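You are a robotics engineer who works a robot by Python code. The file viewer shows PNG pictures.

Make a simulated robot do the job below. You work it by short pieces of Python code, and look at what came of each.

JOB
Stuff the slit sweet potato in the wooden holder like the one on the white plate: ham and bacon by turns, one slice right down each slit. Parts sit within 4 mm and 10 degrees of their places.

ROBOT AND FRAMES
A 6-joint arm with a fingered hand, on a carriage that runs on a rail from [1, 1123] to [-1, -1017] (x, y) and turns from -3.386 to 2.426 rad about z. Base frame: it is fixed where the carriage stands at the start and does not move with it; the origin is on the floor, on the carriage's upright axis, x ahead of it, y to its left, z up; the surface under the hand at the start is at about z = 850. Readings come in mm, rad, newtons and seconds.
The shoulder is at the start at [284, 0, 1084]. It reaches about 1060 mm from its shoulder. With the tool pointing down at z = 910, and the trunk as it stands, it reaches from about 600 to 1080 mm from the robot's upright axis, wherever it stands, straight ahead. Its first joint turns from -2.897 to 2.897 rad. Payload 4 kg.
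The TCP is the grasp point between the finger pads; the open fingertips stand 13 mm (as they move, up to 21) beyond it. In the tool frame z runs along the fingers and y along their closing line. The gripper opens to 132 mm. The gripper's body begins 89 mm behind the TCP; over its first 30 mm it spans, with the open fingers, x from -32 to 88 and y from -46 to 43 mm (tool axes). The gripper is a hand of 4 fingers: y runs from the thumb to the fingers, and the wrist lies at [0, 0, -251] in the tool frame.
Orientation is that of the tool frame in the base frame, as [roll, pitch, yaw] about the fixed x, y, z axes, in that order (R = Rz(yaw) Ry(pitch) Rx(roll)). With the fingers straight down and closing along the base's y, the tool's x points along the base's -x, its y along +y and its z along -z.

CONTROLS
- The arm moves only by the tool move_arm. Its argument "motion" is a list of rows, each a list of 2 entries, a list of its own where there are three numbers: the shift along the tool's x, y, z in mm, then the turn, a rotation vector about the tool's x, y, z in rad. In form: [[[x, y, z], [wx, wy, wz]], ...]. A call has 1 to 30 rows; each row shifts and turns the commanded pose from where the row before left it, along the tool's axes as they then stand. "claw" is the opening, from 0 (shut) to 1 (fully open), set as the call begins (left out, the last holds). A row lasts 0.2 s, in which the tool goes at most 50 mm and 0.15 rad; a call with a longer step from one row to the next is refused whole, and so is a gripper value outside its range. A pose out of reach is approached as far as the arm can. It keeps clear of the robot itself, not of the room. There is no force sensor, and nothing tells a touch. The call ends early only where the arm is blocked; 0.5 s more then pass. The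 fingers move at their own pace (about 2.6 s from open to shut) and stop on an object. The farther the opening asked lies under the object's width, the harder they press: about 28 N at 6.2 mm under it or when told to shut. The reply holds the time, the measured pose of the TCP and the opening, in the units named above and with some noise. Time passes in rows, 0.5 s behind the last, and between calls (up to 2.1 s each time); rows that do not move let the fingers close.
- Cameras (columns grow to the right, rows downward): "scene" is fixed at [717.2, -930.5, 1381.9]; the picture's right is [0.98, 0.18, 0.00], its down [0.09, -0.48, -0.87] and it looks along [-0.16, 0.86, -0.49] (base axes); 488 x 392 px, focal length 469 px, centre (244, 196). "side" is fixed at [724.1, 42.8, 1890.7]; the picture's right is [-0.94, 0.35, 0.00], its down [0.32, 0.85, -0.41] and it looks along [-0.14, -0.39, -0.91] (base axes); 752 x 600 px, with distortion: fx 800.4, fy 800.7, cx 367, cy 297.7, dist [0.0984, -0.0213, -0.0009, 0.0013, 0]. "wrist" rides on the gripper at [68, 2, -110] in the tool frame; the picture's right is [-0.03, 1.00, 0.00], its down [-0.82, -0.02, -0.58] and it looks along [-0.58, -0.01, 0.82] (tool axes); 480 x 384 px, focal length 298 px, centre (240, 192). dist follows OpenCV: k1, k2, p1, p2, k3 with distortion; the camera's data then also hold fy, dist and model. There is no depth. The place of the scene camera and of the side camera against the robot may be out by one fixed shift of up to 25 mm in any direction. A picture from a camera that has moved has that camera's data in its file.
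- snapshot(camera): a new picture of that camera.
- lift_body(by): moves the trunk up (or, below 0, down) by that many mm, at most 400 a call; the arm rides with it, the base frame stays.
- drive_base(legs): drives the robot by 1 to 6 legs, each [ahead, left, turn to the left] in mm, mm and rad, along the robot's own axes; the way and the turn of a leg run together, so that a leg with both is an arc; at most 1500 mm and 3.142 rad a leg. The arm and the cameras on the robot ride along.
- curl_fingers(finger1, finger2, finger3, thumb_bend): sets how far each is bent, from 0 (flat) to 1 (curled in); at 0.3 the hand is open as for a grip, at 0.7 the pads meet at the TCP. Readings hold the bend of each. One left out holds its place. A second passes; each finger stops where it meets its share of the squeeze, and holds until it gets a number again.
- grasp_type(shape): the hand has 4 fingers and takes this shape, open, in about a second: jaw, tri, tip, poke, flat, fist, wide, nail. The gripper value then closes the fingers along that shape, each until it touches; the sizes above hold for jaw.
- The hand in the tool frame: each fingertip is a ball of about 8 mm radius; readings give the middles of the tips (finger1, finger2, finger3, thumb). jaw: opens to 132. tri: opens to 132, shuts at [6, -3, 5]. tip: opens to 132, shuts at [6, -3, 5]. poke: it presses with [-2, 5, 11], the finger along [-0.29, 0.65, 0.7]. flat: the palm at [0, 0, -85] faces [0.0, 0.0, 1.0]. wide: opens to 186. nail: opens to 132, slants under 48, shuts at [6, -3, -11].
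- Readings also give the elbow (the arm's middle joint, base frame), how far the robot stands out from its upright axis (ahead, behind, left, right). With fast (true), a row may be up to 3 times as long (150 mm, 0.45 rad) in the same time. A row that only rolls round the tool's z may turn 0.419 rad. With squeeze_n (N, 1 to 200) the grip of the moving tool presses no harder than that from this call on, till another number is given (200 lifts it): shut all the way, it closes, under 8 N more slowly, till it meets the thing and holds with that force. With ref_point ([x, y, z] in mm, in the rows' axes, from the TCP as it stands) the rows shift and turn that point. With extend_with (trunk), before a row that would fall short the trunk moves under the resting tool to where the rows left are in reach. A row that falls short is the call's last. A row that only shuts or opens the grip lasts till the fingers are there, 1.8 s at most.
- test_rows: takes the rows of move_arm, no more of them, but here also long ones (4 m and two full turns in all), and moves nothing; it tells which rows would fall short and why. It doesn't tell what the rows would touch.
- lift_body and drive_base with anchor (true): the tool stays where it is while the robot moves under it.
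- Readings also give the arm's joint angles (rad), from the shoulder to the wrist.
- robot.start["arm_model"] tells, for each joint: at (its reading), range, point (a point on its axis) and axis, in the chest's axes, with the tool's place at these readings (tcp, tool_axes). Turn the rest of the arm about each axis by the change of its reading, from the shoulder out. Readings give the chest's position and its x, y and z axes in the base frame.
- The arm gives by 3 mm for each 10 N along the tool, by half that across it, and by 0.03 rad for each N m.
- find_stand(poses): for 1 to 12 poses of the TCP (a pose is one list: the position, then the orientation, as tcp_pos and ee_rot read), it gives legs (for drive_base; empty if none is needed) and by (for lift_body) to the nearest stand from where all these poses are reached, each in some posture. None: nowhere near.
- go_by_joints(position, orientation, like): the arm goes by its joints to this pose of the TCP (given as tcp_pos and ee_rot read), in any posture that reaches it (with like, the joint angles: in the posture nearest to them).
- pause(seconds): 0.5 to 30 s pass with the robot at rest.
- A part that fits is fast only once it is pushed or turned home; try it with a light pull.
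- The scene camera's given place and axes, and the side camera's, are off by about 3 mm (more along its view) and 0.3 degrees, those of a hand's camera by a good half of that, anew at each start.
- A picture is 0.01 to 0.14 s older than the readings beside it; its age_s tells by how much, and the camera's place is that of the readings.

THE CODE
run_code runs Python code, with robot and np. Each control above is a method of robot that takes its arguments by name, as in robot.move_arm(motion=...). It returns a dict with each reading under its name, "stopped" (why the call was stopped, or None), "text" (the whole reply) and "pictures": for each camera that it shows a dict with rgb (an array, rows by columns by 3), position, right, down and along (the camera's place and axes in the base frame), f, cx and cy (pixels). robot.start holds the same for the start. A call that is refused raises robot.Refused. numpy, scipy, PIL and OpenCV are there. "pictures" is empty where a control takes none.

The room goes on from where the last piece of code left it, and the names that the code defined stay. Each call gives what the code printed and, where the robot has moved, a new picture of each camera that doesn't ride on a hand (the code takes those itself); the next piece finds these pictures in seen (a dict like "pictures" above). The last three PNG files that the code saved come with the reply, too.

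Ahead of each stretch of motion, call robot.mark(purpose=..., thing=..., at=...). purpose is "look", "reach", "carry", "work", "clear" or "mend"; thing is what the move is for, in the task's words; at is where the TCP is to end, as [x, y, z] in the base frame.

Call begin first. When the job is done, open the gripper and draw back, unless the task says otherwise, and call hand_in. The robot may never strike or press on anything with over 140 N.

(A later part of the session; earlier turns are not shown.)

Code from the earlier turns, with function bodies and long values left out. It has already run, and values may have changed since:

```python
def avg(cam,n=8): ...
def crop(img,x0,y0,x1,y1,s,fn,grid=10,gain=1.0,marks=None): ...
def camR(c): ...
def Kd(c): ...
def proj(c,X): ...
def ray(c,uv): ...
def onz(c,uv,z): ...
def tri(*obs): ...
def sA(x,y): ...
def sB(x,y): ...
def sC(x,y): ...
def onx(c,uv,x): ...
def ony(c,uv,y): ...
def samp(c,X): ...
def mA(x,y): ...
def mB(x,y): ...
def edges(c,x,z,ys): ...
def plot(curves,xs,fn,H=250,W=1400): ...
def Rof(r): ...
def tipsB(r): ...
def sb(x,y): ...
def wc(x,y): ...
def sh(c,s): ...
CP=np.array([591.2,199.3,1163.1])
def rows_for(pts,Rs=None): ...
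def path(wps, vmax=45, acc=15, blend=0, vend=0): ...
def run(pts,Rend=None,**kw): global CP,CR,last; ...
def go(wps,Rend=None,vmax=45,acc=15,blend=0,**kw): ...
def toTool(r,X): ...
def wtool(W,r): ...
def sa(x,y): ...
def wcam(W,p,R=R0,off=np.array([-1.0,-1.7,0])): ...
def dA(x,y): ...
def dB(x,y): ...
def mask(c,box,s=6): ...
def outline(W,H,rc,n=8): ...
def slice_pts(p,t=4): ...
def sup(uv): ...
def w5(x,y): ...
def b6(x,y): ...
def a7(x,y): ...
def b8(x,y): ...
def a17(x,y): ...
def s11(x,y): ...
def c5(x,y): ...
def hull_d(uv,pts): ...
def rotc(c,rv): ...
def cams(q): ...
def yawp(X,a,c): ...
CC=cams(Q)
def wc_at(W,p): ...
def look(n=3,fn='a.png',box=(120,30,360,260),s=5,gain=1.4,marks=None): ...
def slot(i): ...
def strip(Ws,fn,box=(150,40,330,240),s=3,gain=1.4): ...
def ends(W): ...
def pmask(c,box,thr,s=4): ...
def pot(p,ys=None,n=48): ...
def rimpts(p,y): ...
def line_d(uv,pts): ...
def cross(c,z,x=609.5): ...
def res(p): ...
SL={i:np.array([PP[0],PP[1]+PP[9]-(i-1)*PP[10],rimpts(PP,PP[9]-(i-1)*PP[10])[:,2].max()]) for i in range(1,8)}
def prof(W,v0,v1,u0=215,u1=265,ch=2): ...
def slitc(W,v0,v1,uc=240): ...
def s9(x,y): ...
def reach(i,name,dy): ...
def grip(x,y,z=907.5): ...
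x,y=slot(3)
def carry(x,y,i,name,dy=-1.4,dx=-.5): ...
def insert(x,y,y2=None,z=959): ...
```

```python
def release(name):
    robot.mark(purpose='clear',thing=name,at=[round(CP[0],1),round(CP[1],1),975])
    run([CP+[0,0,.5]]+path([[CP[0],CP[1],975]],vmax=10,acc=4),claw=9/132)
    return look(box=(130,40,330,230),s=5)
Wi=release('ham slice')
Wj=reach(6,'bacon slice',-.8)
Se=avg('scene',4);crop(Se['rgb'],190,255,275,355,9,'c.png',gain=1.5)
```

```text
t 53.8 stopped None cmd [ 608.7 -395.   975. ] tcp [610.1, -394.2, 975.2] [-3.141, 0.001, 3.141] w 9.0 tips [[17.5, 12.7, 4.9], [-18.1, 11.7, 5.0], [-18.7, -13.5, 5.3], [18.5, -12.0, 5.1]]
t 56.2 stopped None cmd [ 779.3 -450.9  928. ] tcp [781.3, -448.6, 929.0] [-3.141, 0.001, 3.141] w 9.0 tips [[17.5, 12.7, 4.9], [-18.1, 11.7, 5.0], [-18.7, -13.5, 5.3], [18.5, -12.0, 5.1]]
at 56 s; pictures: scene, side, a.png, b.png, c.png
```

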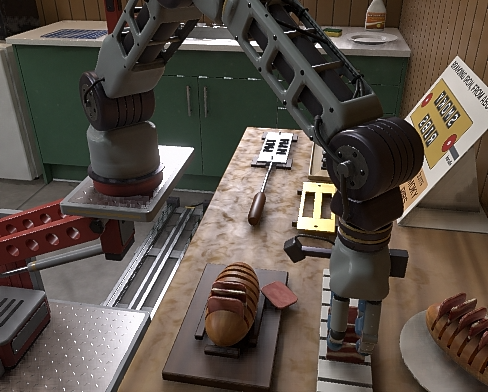

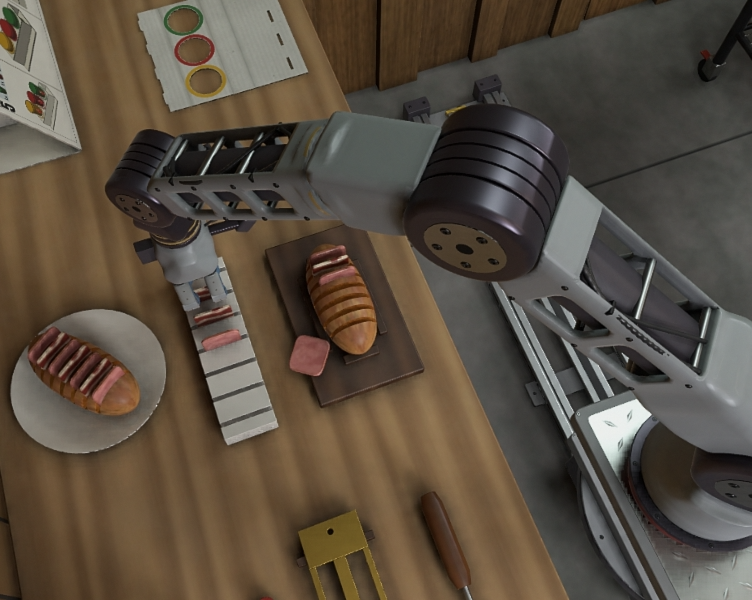

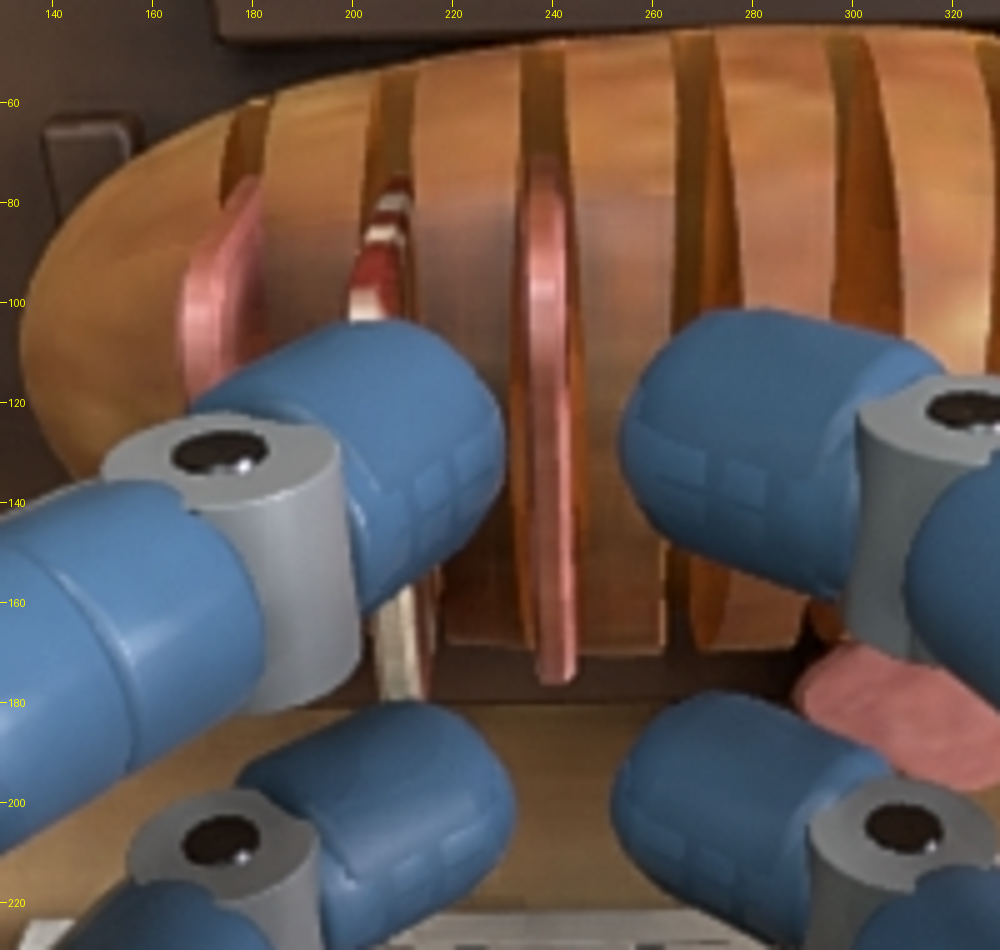

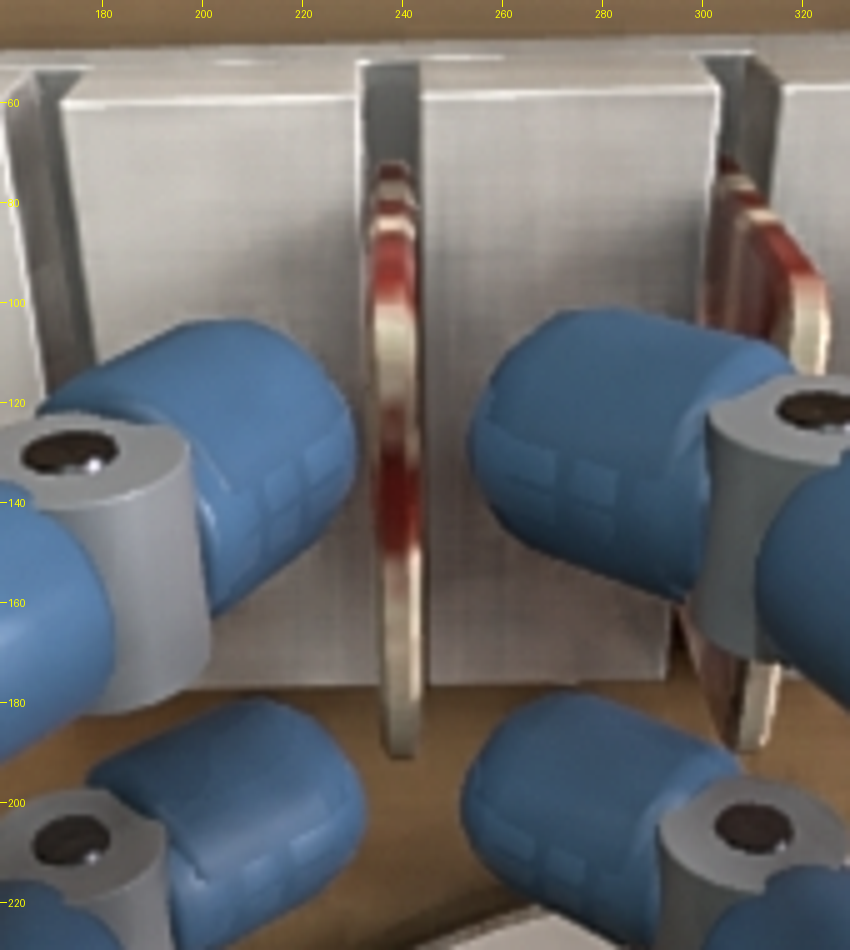

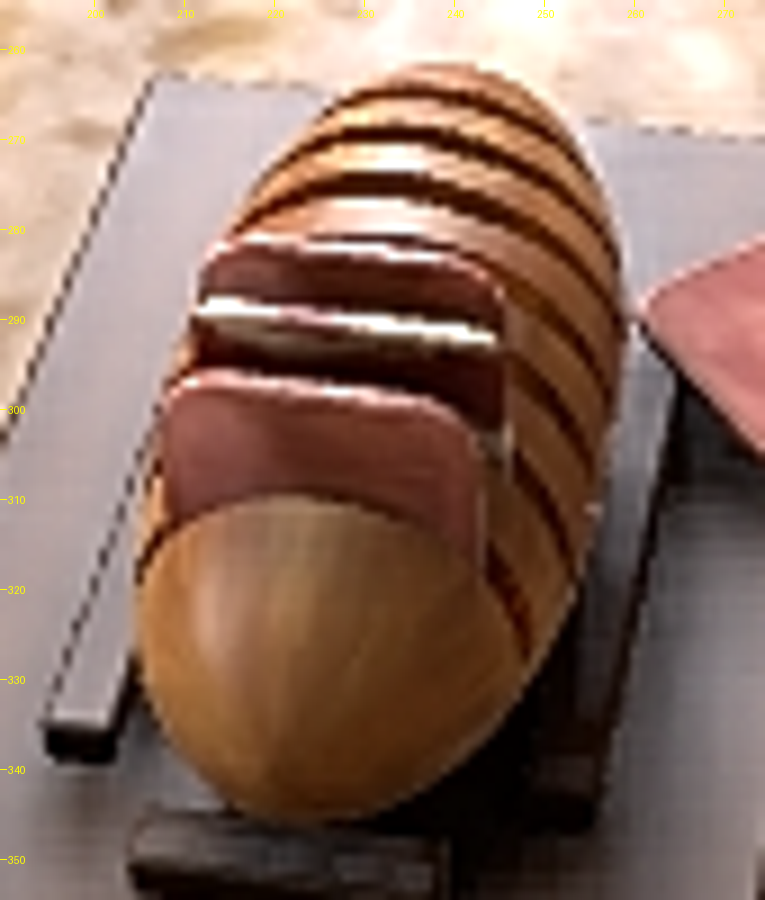

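```python
print('ham5 top',ony(CC['S'],s9(340,240),-392.6),'sides',ony(CC['S'],s9(197,285),-396.6),ony(CC['S'],s9(508,310),-393))
x,y=slot(6)
Wb=grip(x-.6,y-1.9,907.8)
```

```text
ham5 top [ 605.3 -392.6  944.7] sides [ 582.  -396.6  935.3] [ 633.  -393.   934.5]
t 57.4 stopped None cmd [ 778.7 -451.9  908.6] tcp [778.1, -449.8, 908.6] [-3.141, 0.001, 3.141] w 9.0 tips [[17.5, 12.7, 4.9], [-18.1, 11.7, 5.0], [-18.7, -13.5, 5.3], [18.5, -12.0, 5.1]]
t 58.5 stopped None cmd [ 778.7 -451.9  907.8] tcp [779.0, -450.5, 908.2] [-3.141, 0.001, 3.141] w 0.6 tips [[17.6, 8.7, 4.7], [-17.9, 8.6, 5.0], [-17.3, -8.4, 4.8], [18.2, -7.1, 5.7]]
at 59 s; pictures: scene, side, a.png
```

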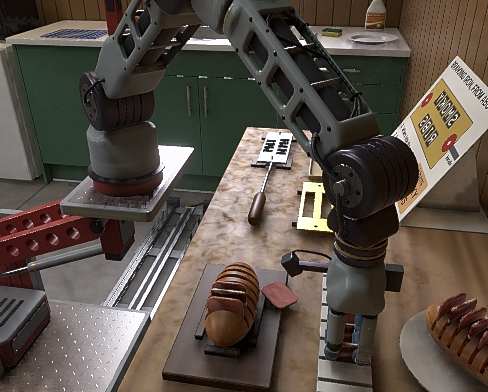

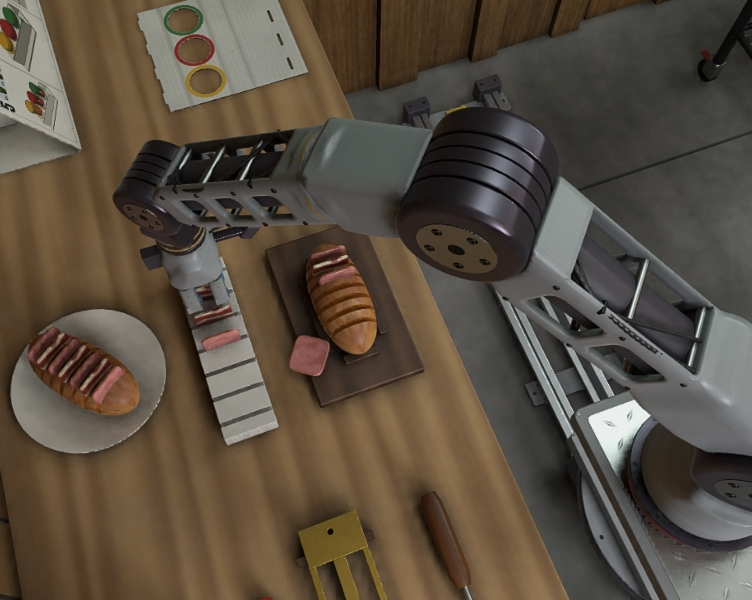

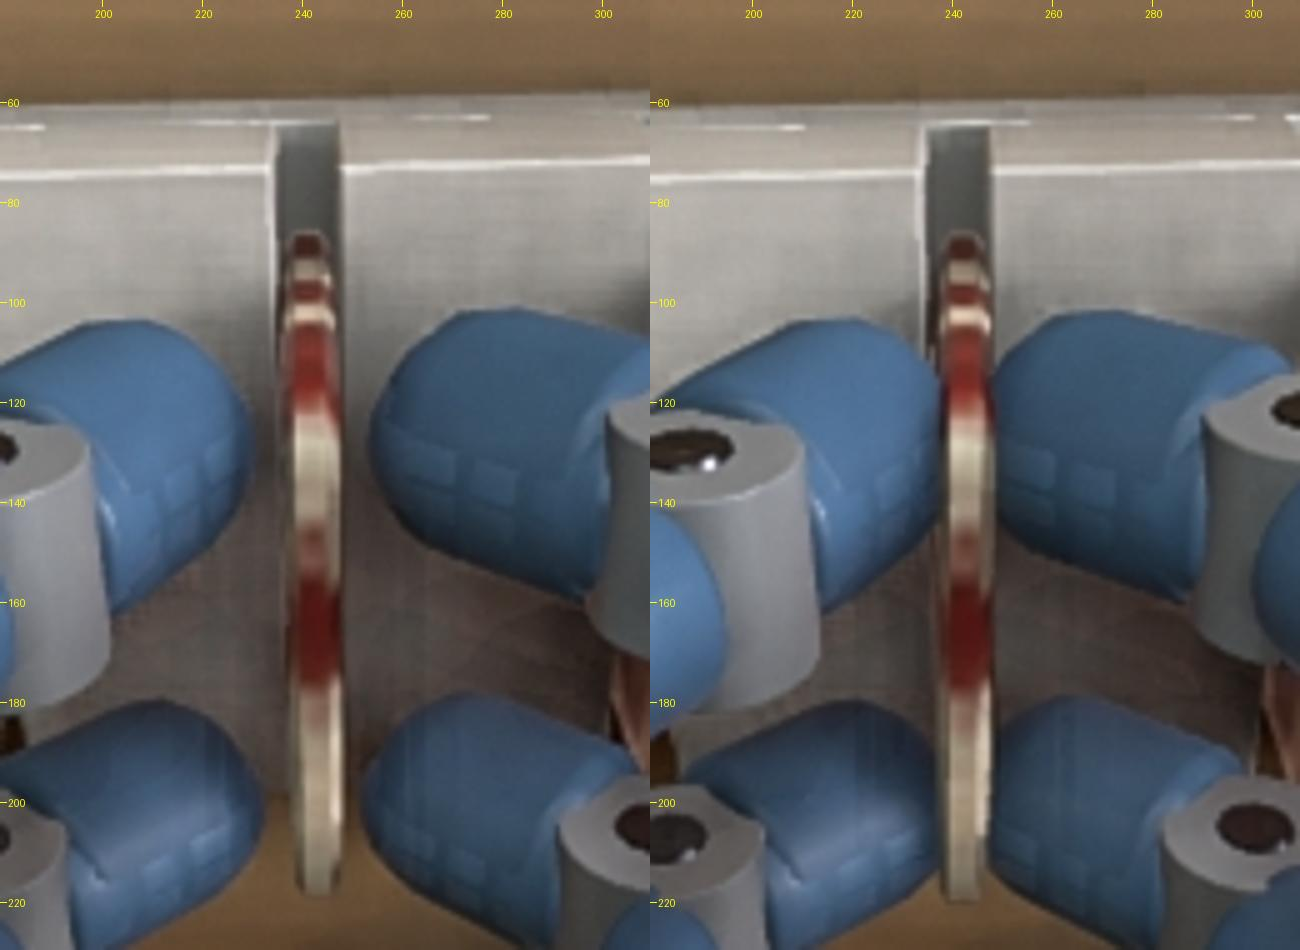

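```python
We=carry(x-.5,y-1.2,4,'bacon slice',dy=-1.2,dx=-.3)
```

```text
t 62.4 stopped None cmd [ 609.4 -378.8  983. ] tcp [607.3, -377.1, 983.0] [-3.141, 0.001, 3.141] w 0.5 tips [[17.9, 9.2, 5.0], [-17.9, 8.6, 5.0], [-17.3, -8.4, 4.8], [18.2, -7.1, 5.7]]
[(np.float64(234.6), np.float64(243.4), np.float64(239.0)), (np.float64(235.0), np.float64(244.3), np.float64(239.6)), (np.float64(233.5), np.float64(245.2), np.float64(239.3))]
at 62 s; pictures: scene, side, a.png
```

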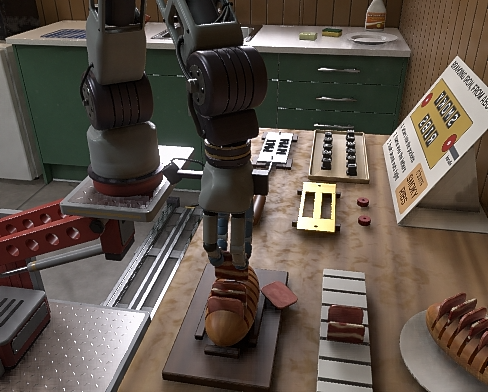

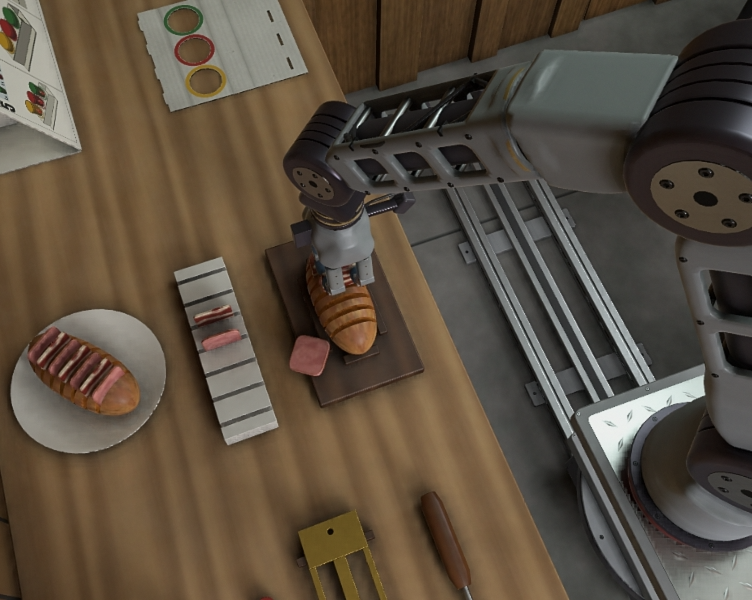

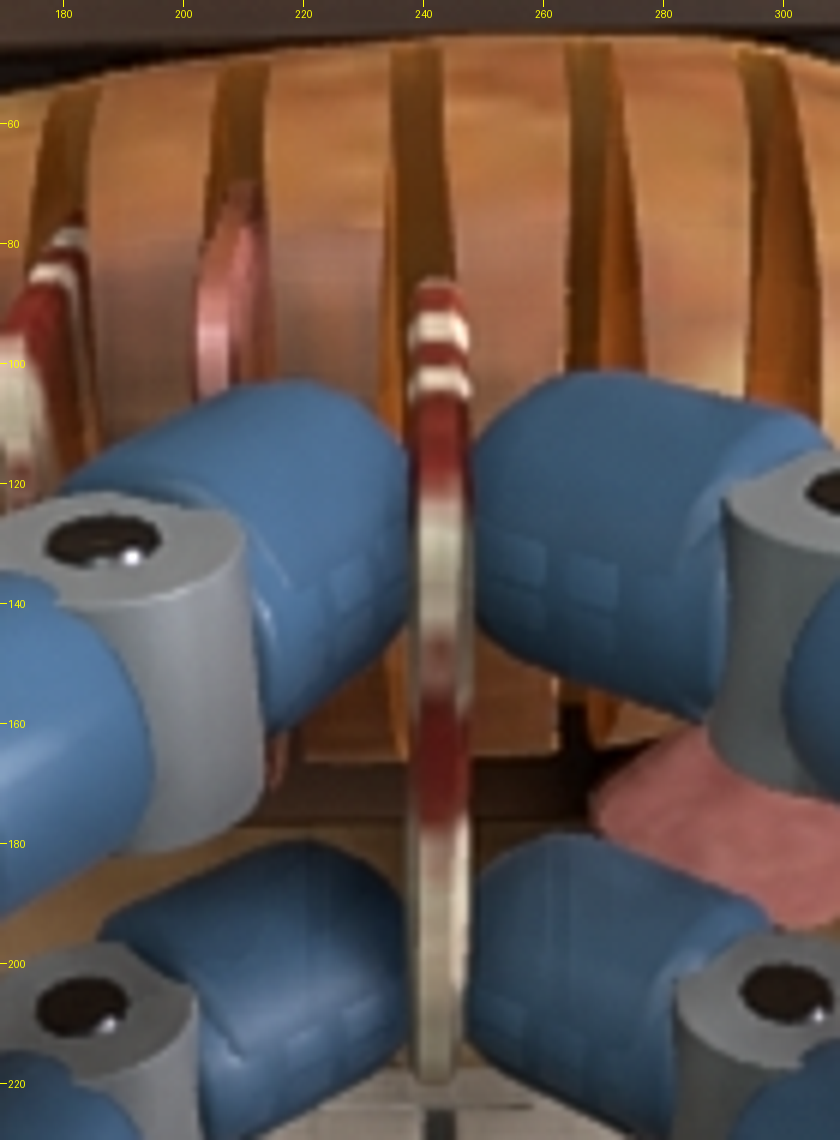

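```python
Wf=insert(610.0,-379.9,-379.3,958.5)
```

```text
t 64.2 stopped None cmd [ 610.  -379.3  958.5] tcp [607.4, -378.0, 958.5] [-3.141, 0.001, 3.141] w 0.5 tips [[17.9, 9.2, 5.0], [-17.9, 8.6, 5.0], [-17.3, -8.4, 4.8], [18.2, -7.1, 5.7]]
[(np.float64(236.2), np.float64(245.8), np.float64(241.0)), (np.float64(236.2), np.float64(246.2), np.float64(241.2)), (np.float64(235.7), np.float64(247.3), np.float64(241.5))]
at 64 s; pictures: scene, side, a.png
```

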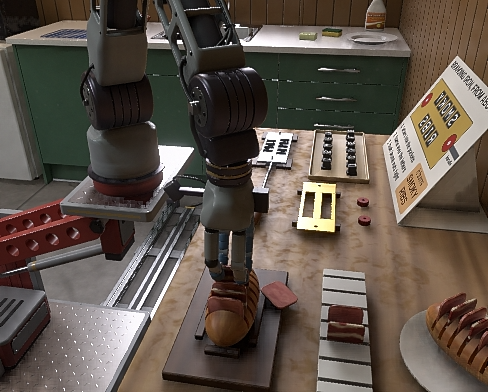

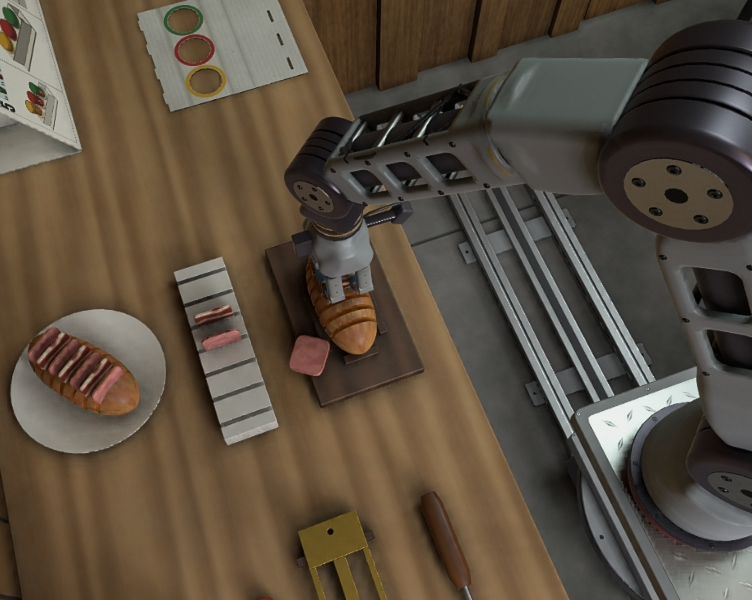

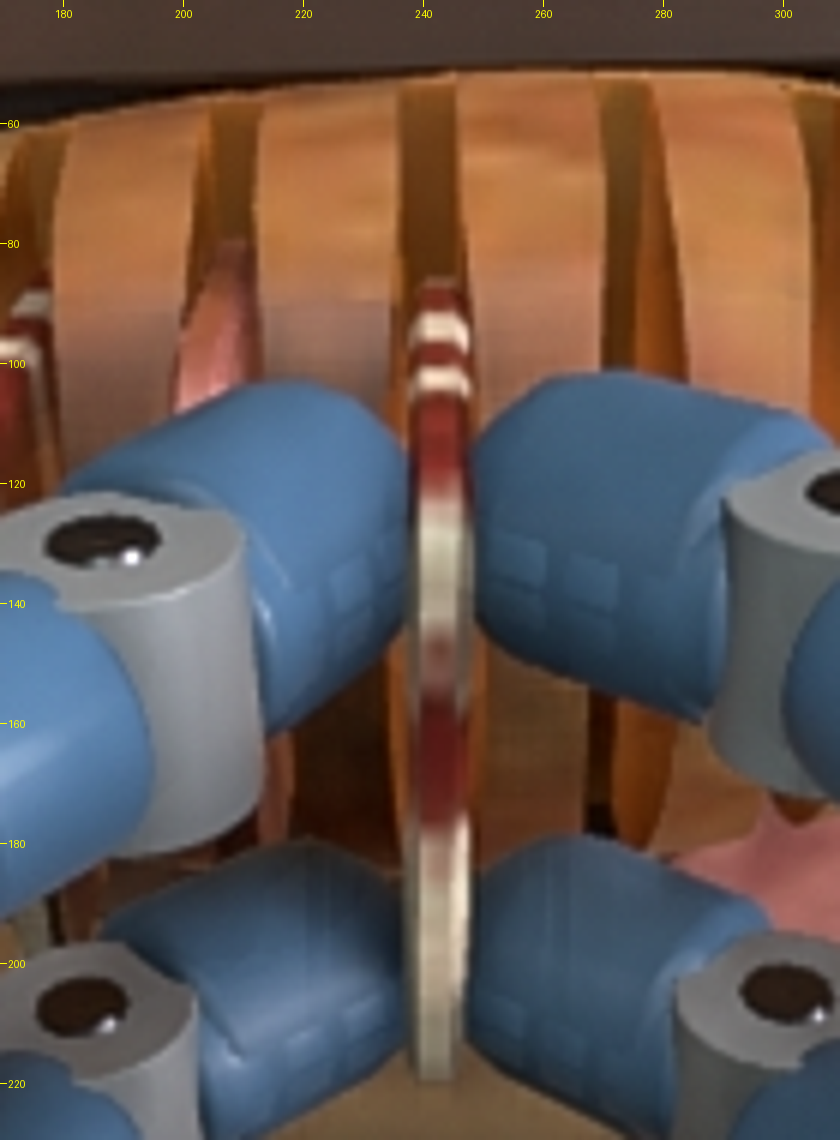

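```python
Wi=release('bacon slice')
Wj=reach(4,'ham slice',-.6)
Se=avg('scene',4);crop(Se['rgb'],190,250,275,350,9,'c.png',gain=1.5)
```

```text
t 66.3 stopped None cmd [ 610.  -379.3  975. ] tcp [610.4, -376.0, 974.3] [-3.141, 0.001, 3.141] w 7.4 tips [[18.2, 11.5, 5.3], [-17.6, 12.2, 5.0], [-18.4, -11.7, 3.4], [18.3, -12.0, 5.8]]
t 68.7 stopped None cmd [ 779.5 -378.7  928. ] tcp [778.4, -377.4, 927.9] [-3.141, 0.001, 3.141] w 7.5 tips [[18.2, 11.5, 5.3], [-17.6, 12.2, 5.0], [-18.4, -11.7, 3.4], [18.3, -12.0, 5.8]]
at 69 s; pictures: scene, side, a.png, b.png, c.png
```

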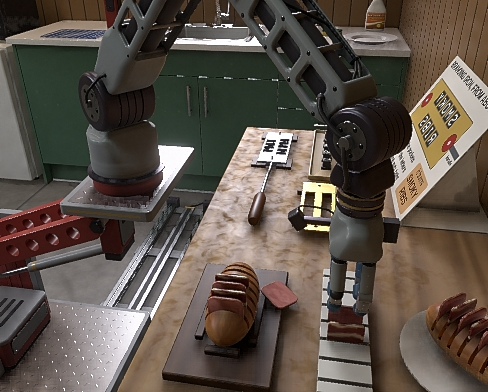

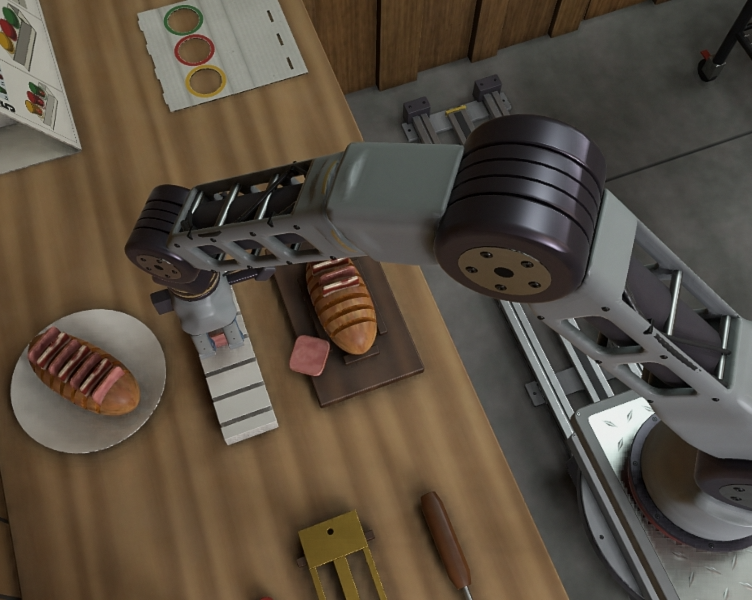

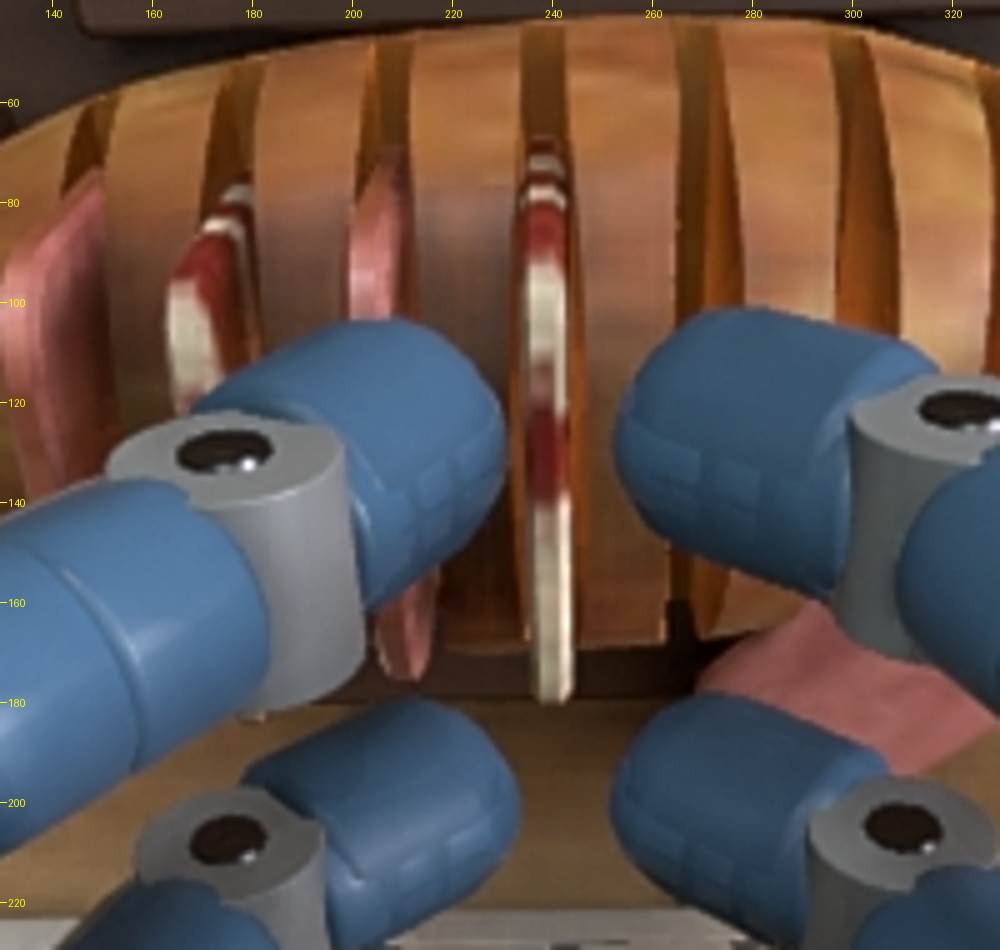

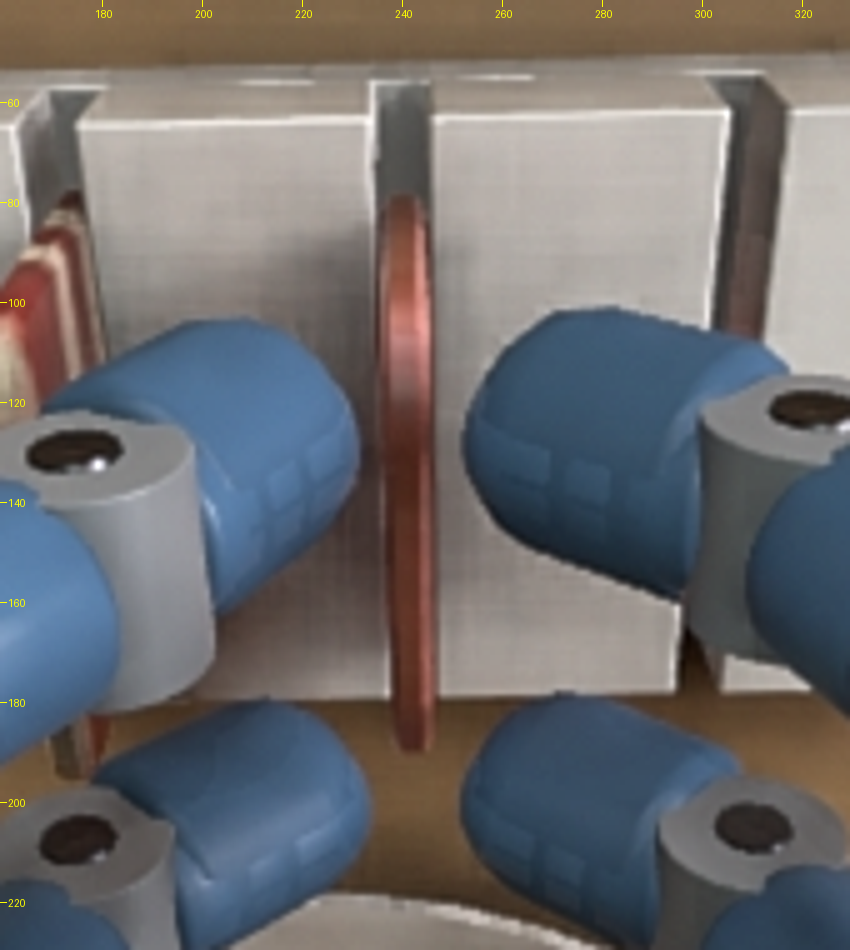

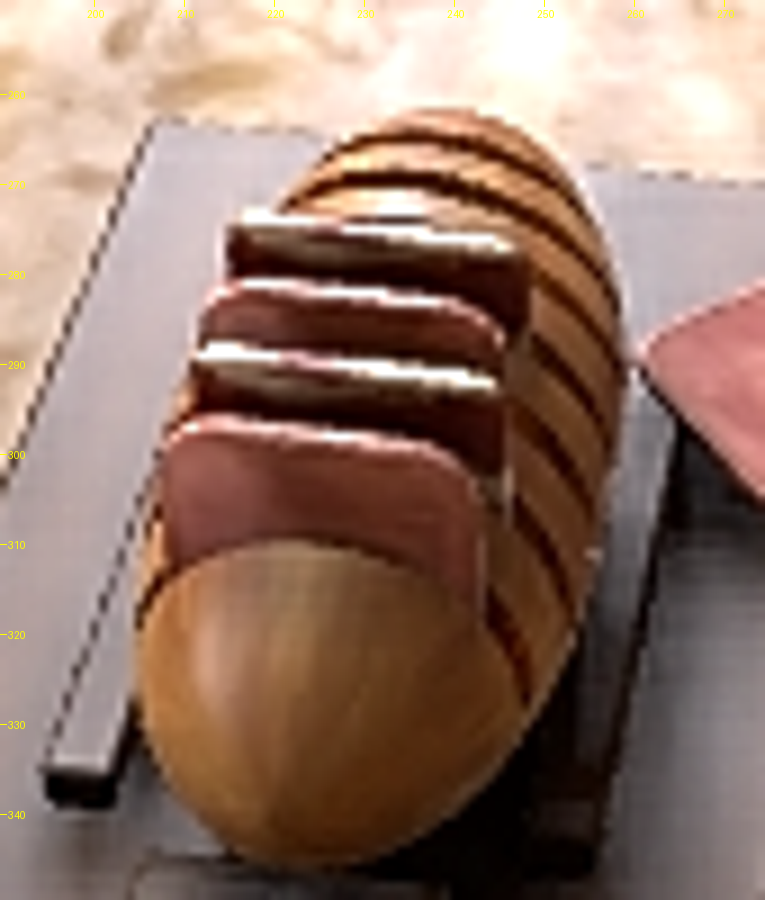

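```python
def s9b(x,y): return (190+x/9-.5,250+y/9-.5)
print('bacon4 top',ony(CC['S'],s9b(300,213),-375.6),'sides',ony(CC['S'],s9b(225,255),-379.6),ony(CC['S'],s9b(533,295),-376))
x,y=slot(4)
Wb=grip(x,y-.8,907.4)
```

```text
bacon4 top [ 594.9 -375.6  944.8] sides [ 582.8 -379.6  937.4] [ 634.3 -376.   933.3]
t 70.0 stopped None cmd [ 779.5 -378.9  908.2] tcp [779.5, -376.8, 908.4] [-3.141, 0.001, 3.141] w 7.5 tips [[18.2, 11.5, 5.3], [-17.6, 12.2, 5.0], [-18.4, -11.7, 3.4], [18.3, -12.0, 5.8]]
t 71.0 stopped None cmd [ 779.5 -378.9  907.4] tcp [779.4, -377.8, 907.8] [-3.141, 0.001, 3.141] w 0.0 tips [[18.9, 7.6, 4.7], [-17.8, 8.2, 4.8], [-17.5, -7.8, 4.8], [17.5, -7.1, 5.0]]
at 71 s; pictures: scene, side, a.png
```

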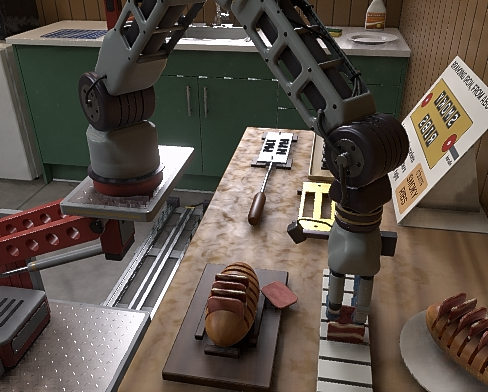

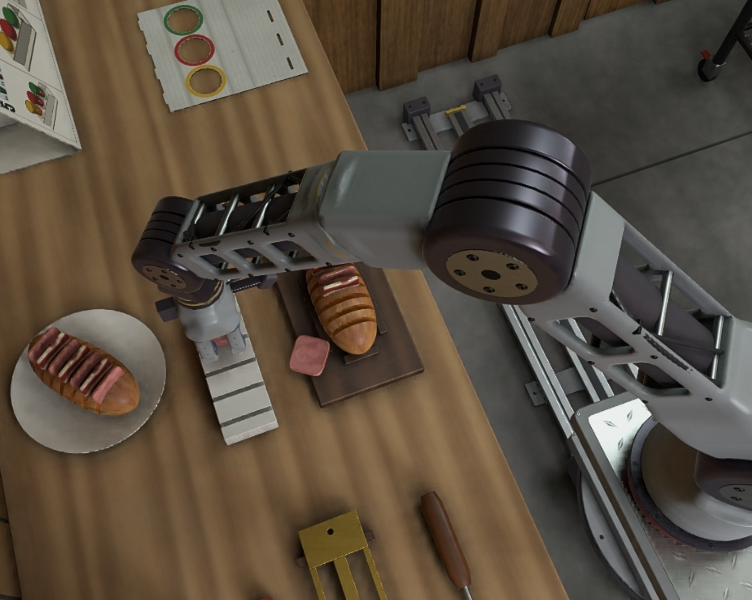

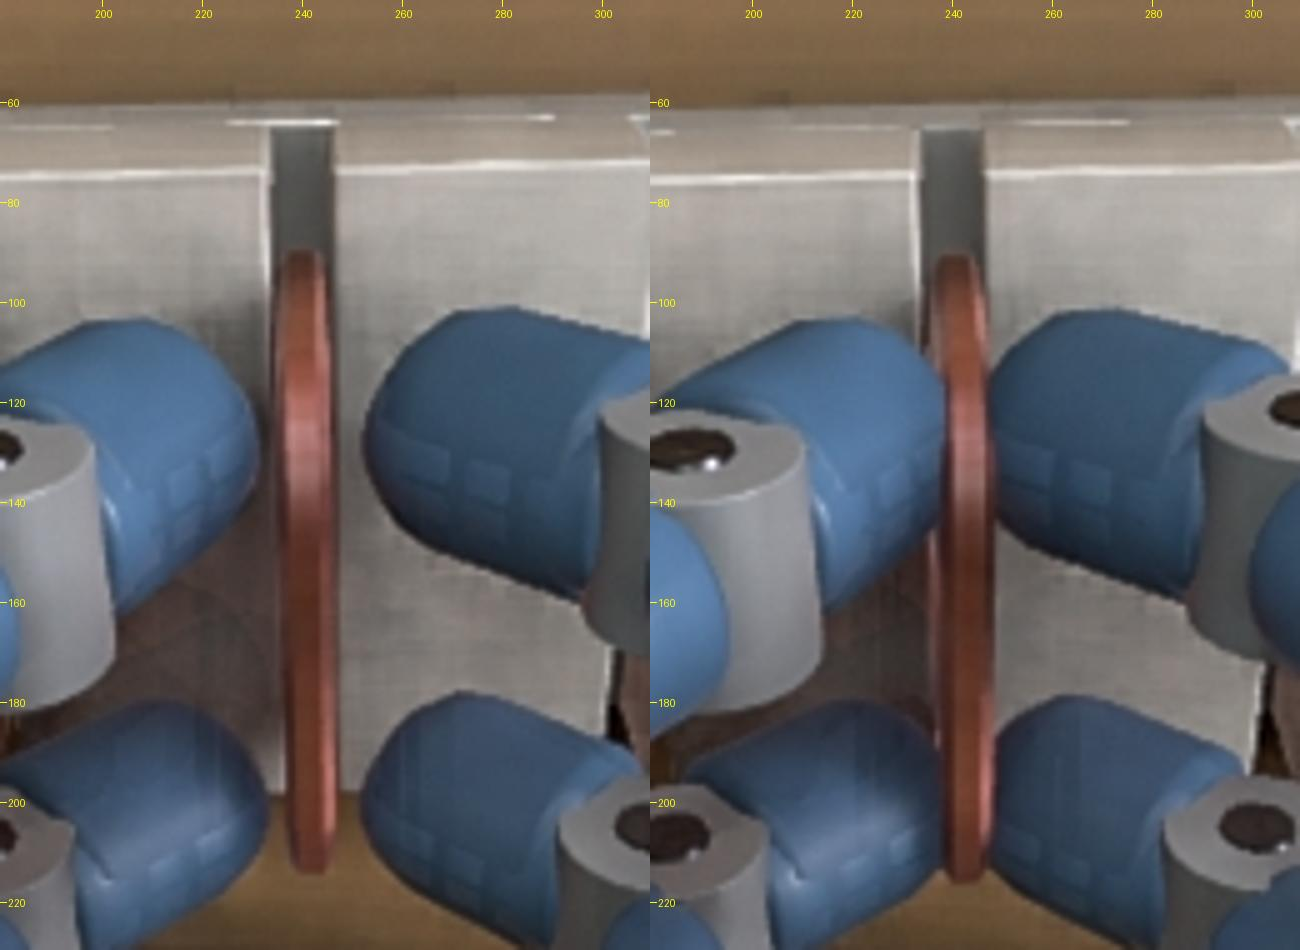

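```python
We=carry(x,y-.8,3,'ham slice',dy=-1.3,dx=0)
```

```text
t 75.1 stopped None cmd [ 609.7 -361.8  983. ] tcp [609.8, -361.2, 981.9] [-3.141, 0.001, 3.141] w 0.0 tips [[18.9, 7.6, 4.7], [-17.8, 8.2, 4.8], [-17.5, -7.8, 4.8], [17.5, -7.1, 5.0]]
[(np.float64(235.5), np.float64(244.5), np.float64(240.0)), (np.float64(235.5), np.float64(245.3), np.float64(240.4)), (np.float64(234.3), np.float64(246.3), np.float64(240.3))]
at 75 s; pictures: scene, side, a.png
```

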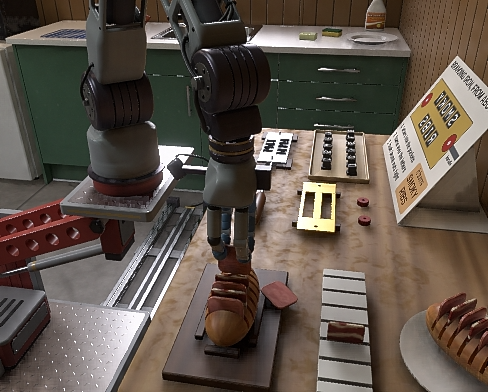

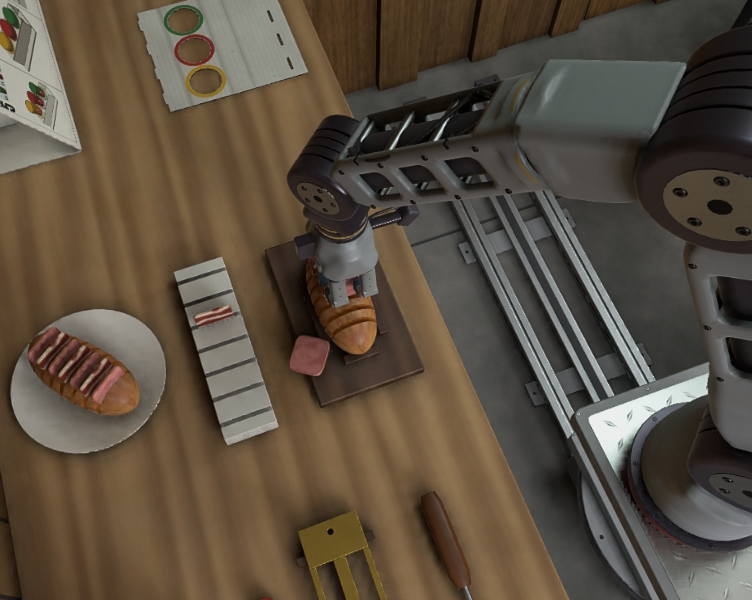

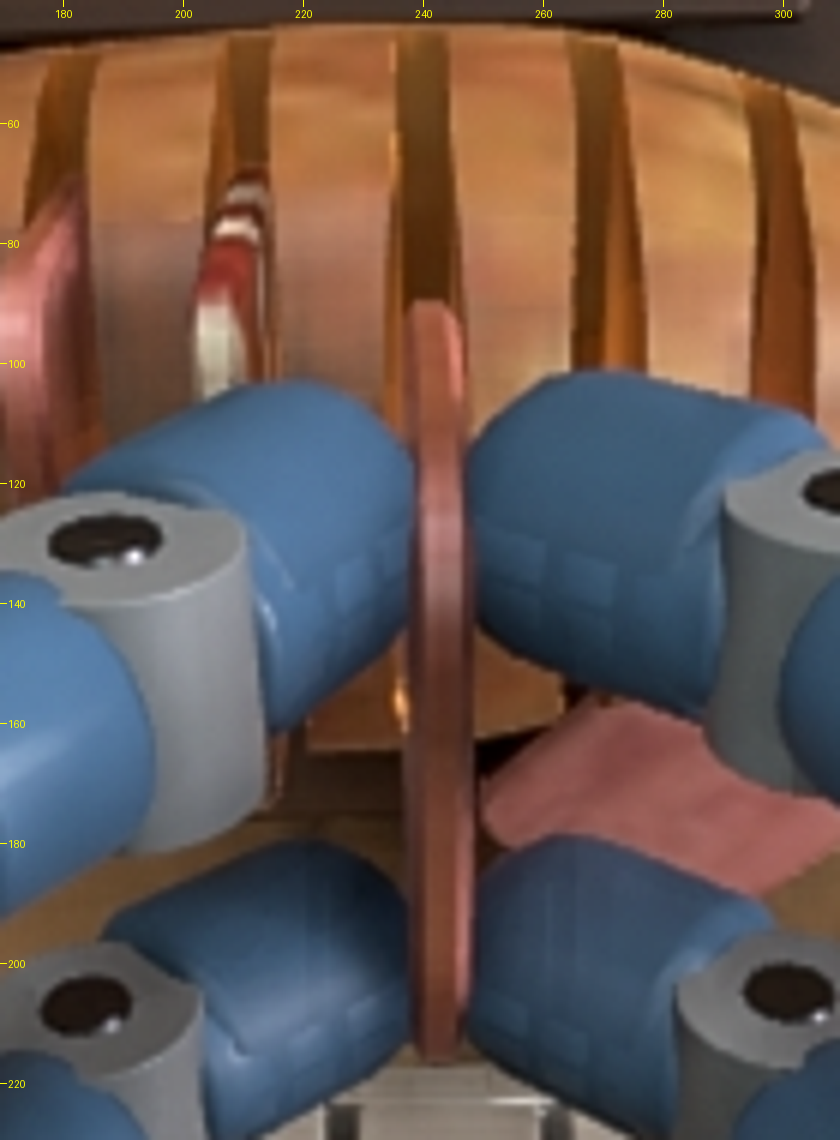

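```python
Wf=insert(609.8,-362.1,-361.9,958.5)
```

```text
t 76.9 stopped None cmd [ 609.8 -361.9  958.5] tcp [608.7, -360.7, 959.9] [-3.141, 0.001, 3.141] w 0.0 tips [[18.9, 7.6, 4.7], [-17.8, 8.2, 4.8], [-17.5, -7.8, 4.8], [17.5, -7.1, 5.0]]
[(np.float64(234.6), np.float64(244.9), np.float64(239.7)), (np.float64(234.9), np.float64(245.2), np.float64(240.0)), (np.float64(234.5), np.float64(246.1), np.float64(240.3))]
at 77 s; pictures: scene, side, a.png
```

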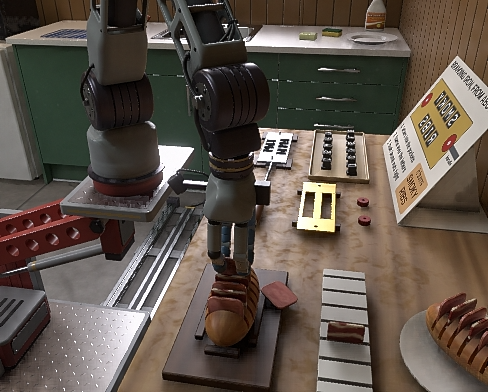

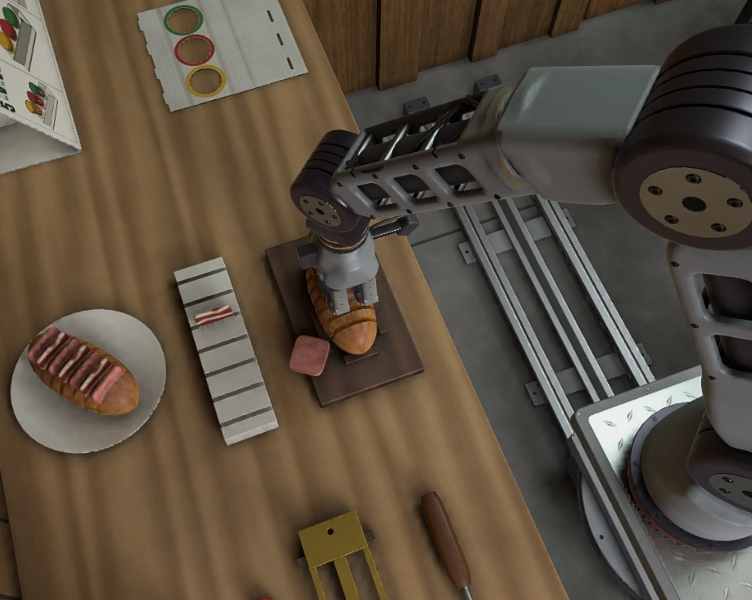

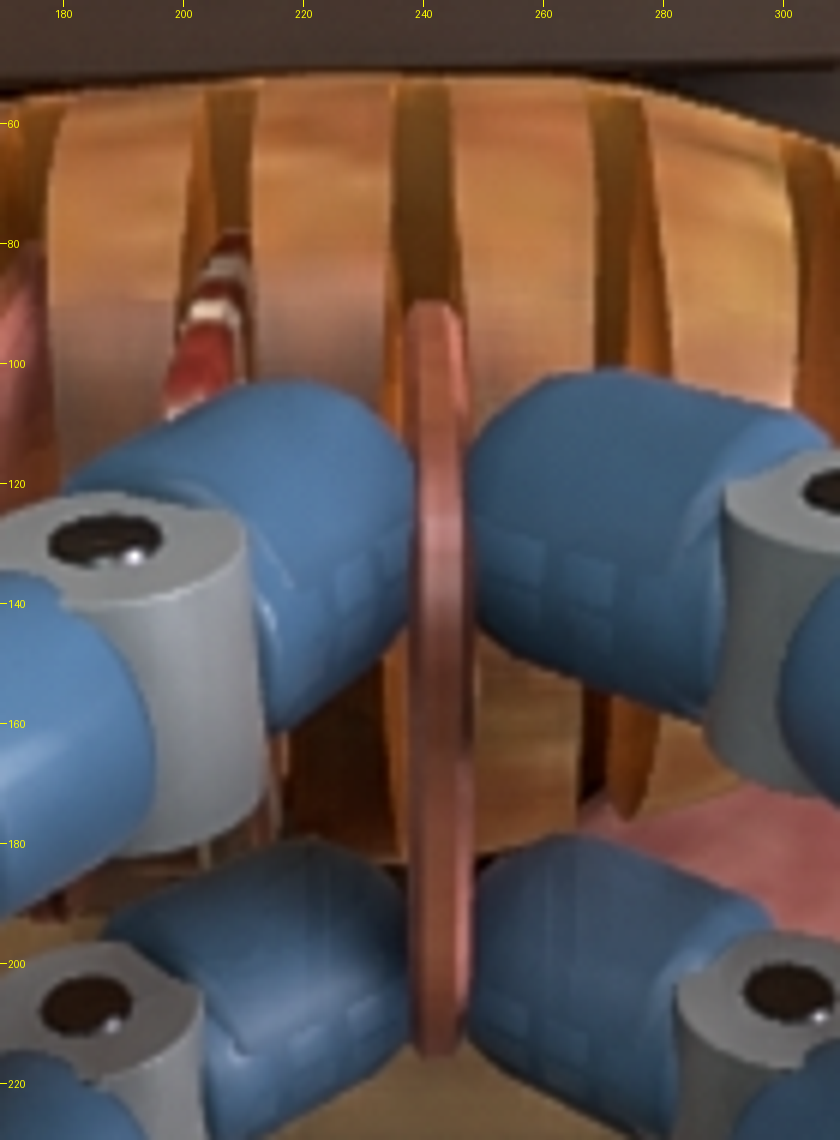

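```python
Wi=release('ham slice');Wi3=Wi
Wj=reach(5,'bacon slice',-1.0)
Se=avg('scene',4);crop(Se['rgb'],190,250,275,350,9,'c.png',gain=1.5)
```

```text
t 79.0 stopped None cmd [ 609.8 -361.9  975. ] tcp [608.0, -358.6, 974.2] [-3.141, 0.001, 3.141] w 7.1 tips [[18.1, 13.1, 6.0], [-18.4, 11.9, 5.3], [-18.1, -11.9, 5.3], [17.6, -12.3, 6.0]]
t 81.5 stopped None cmd [ 779.4 -415.1  928. ] tcp [778.1, -412.2, 927.6] [-3.141, 0.001, 3.141] w 7.2 tips [[18.1, 13.1, 6.0], [-18.4, 11.9, 5.3], [-18.1, -11.9, 5.3], [17.6, -12.3, 6.0]]
at 81 s; pictures: scene, side, a.png, b.png, c.png
```

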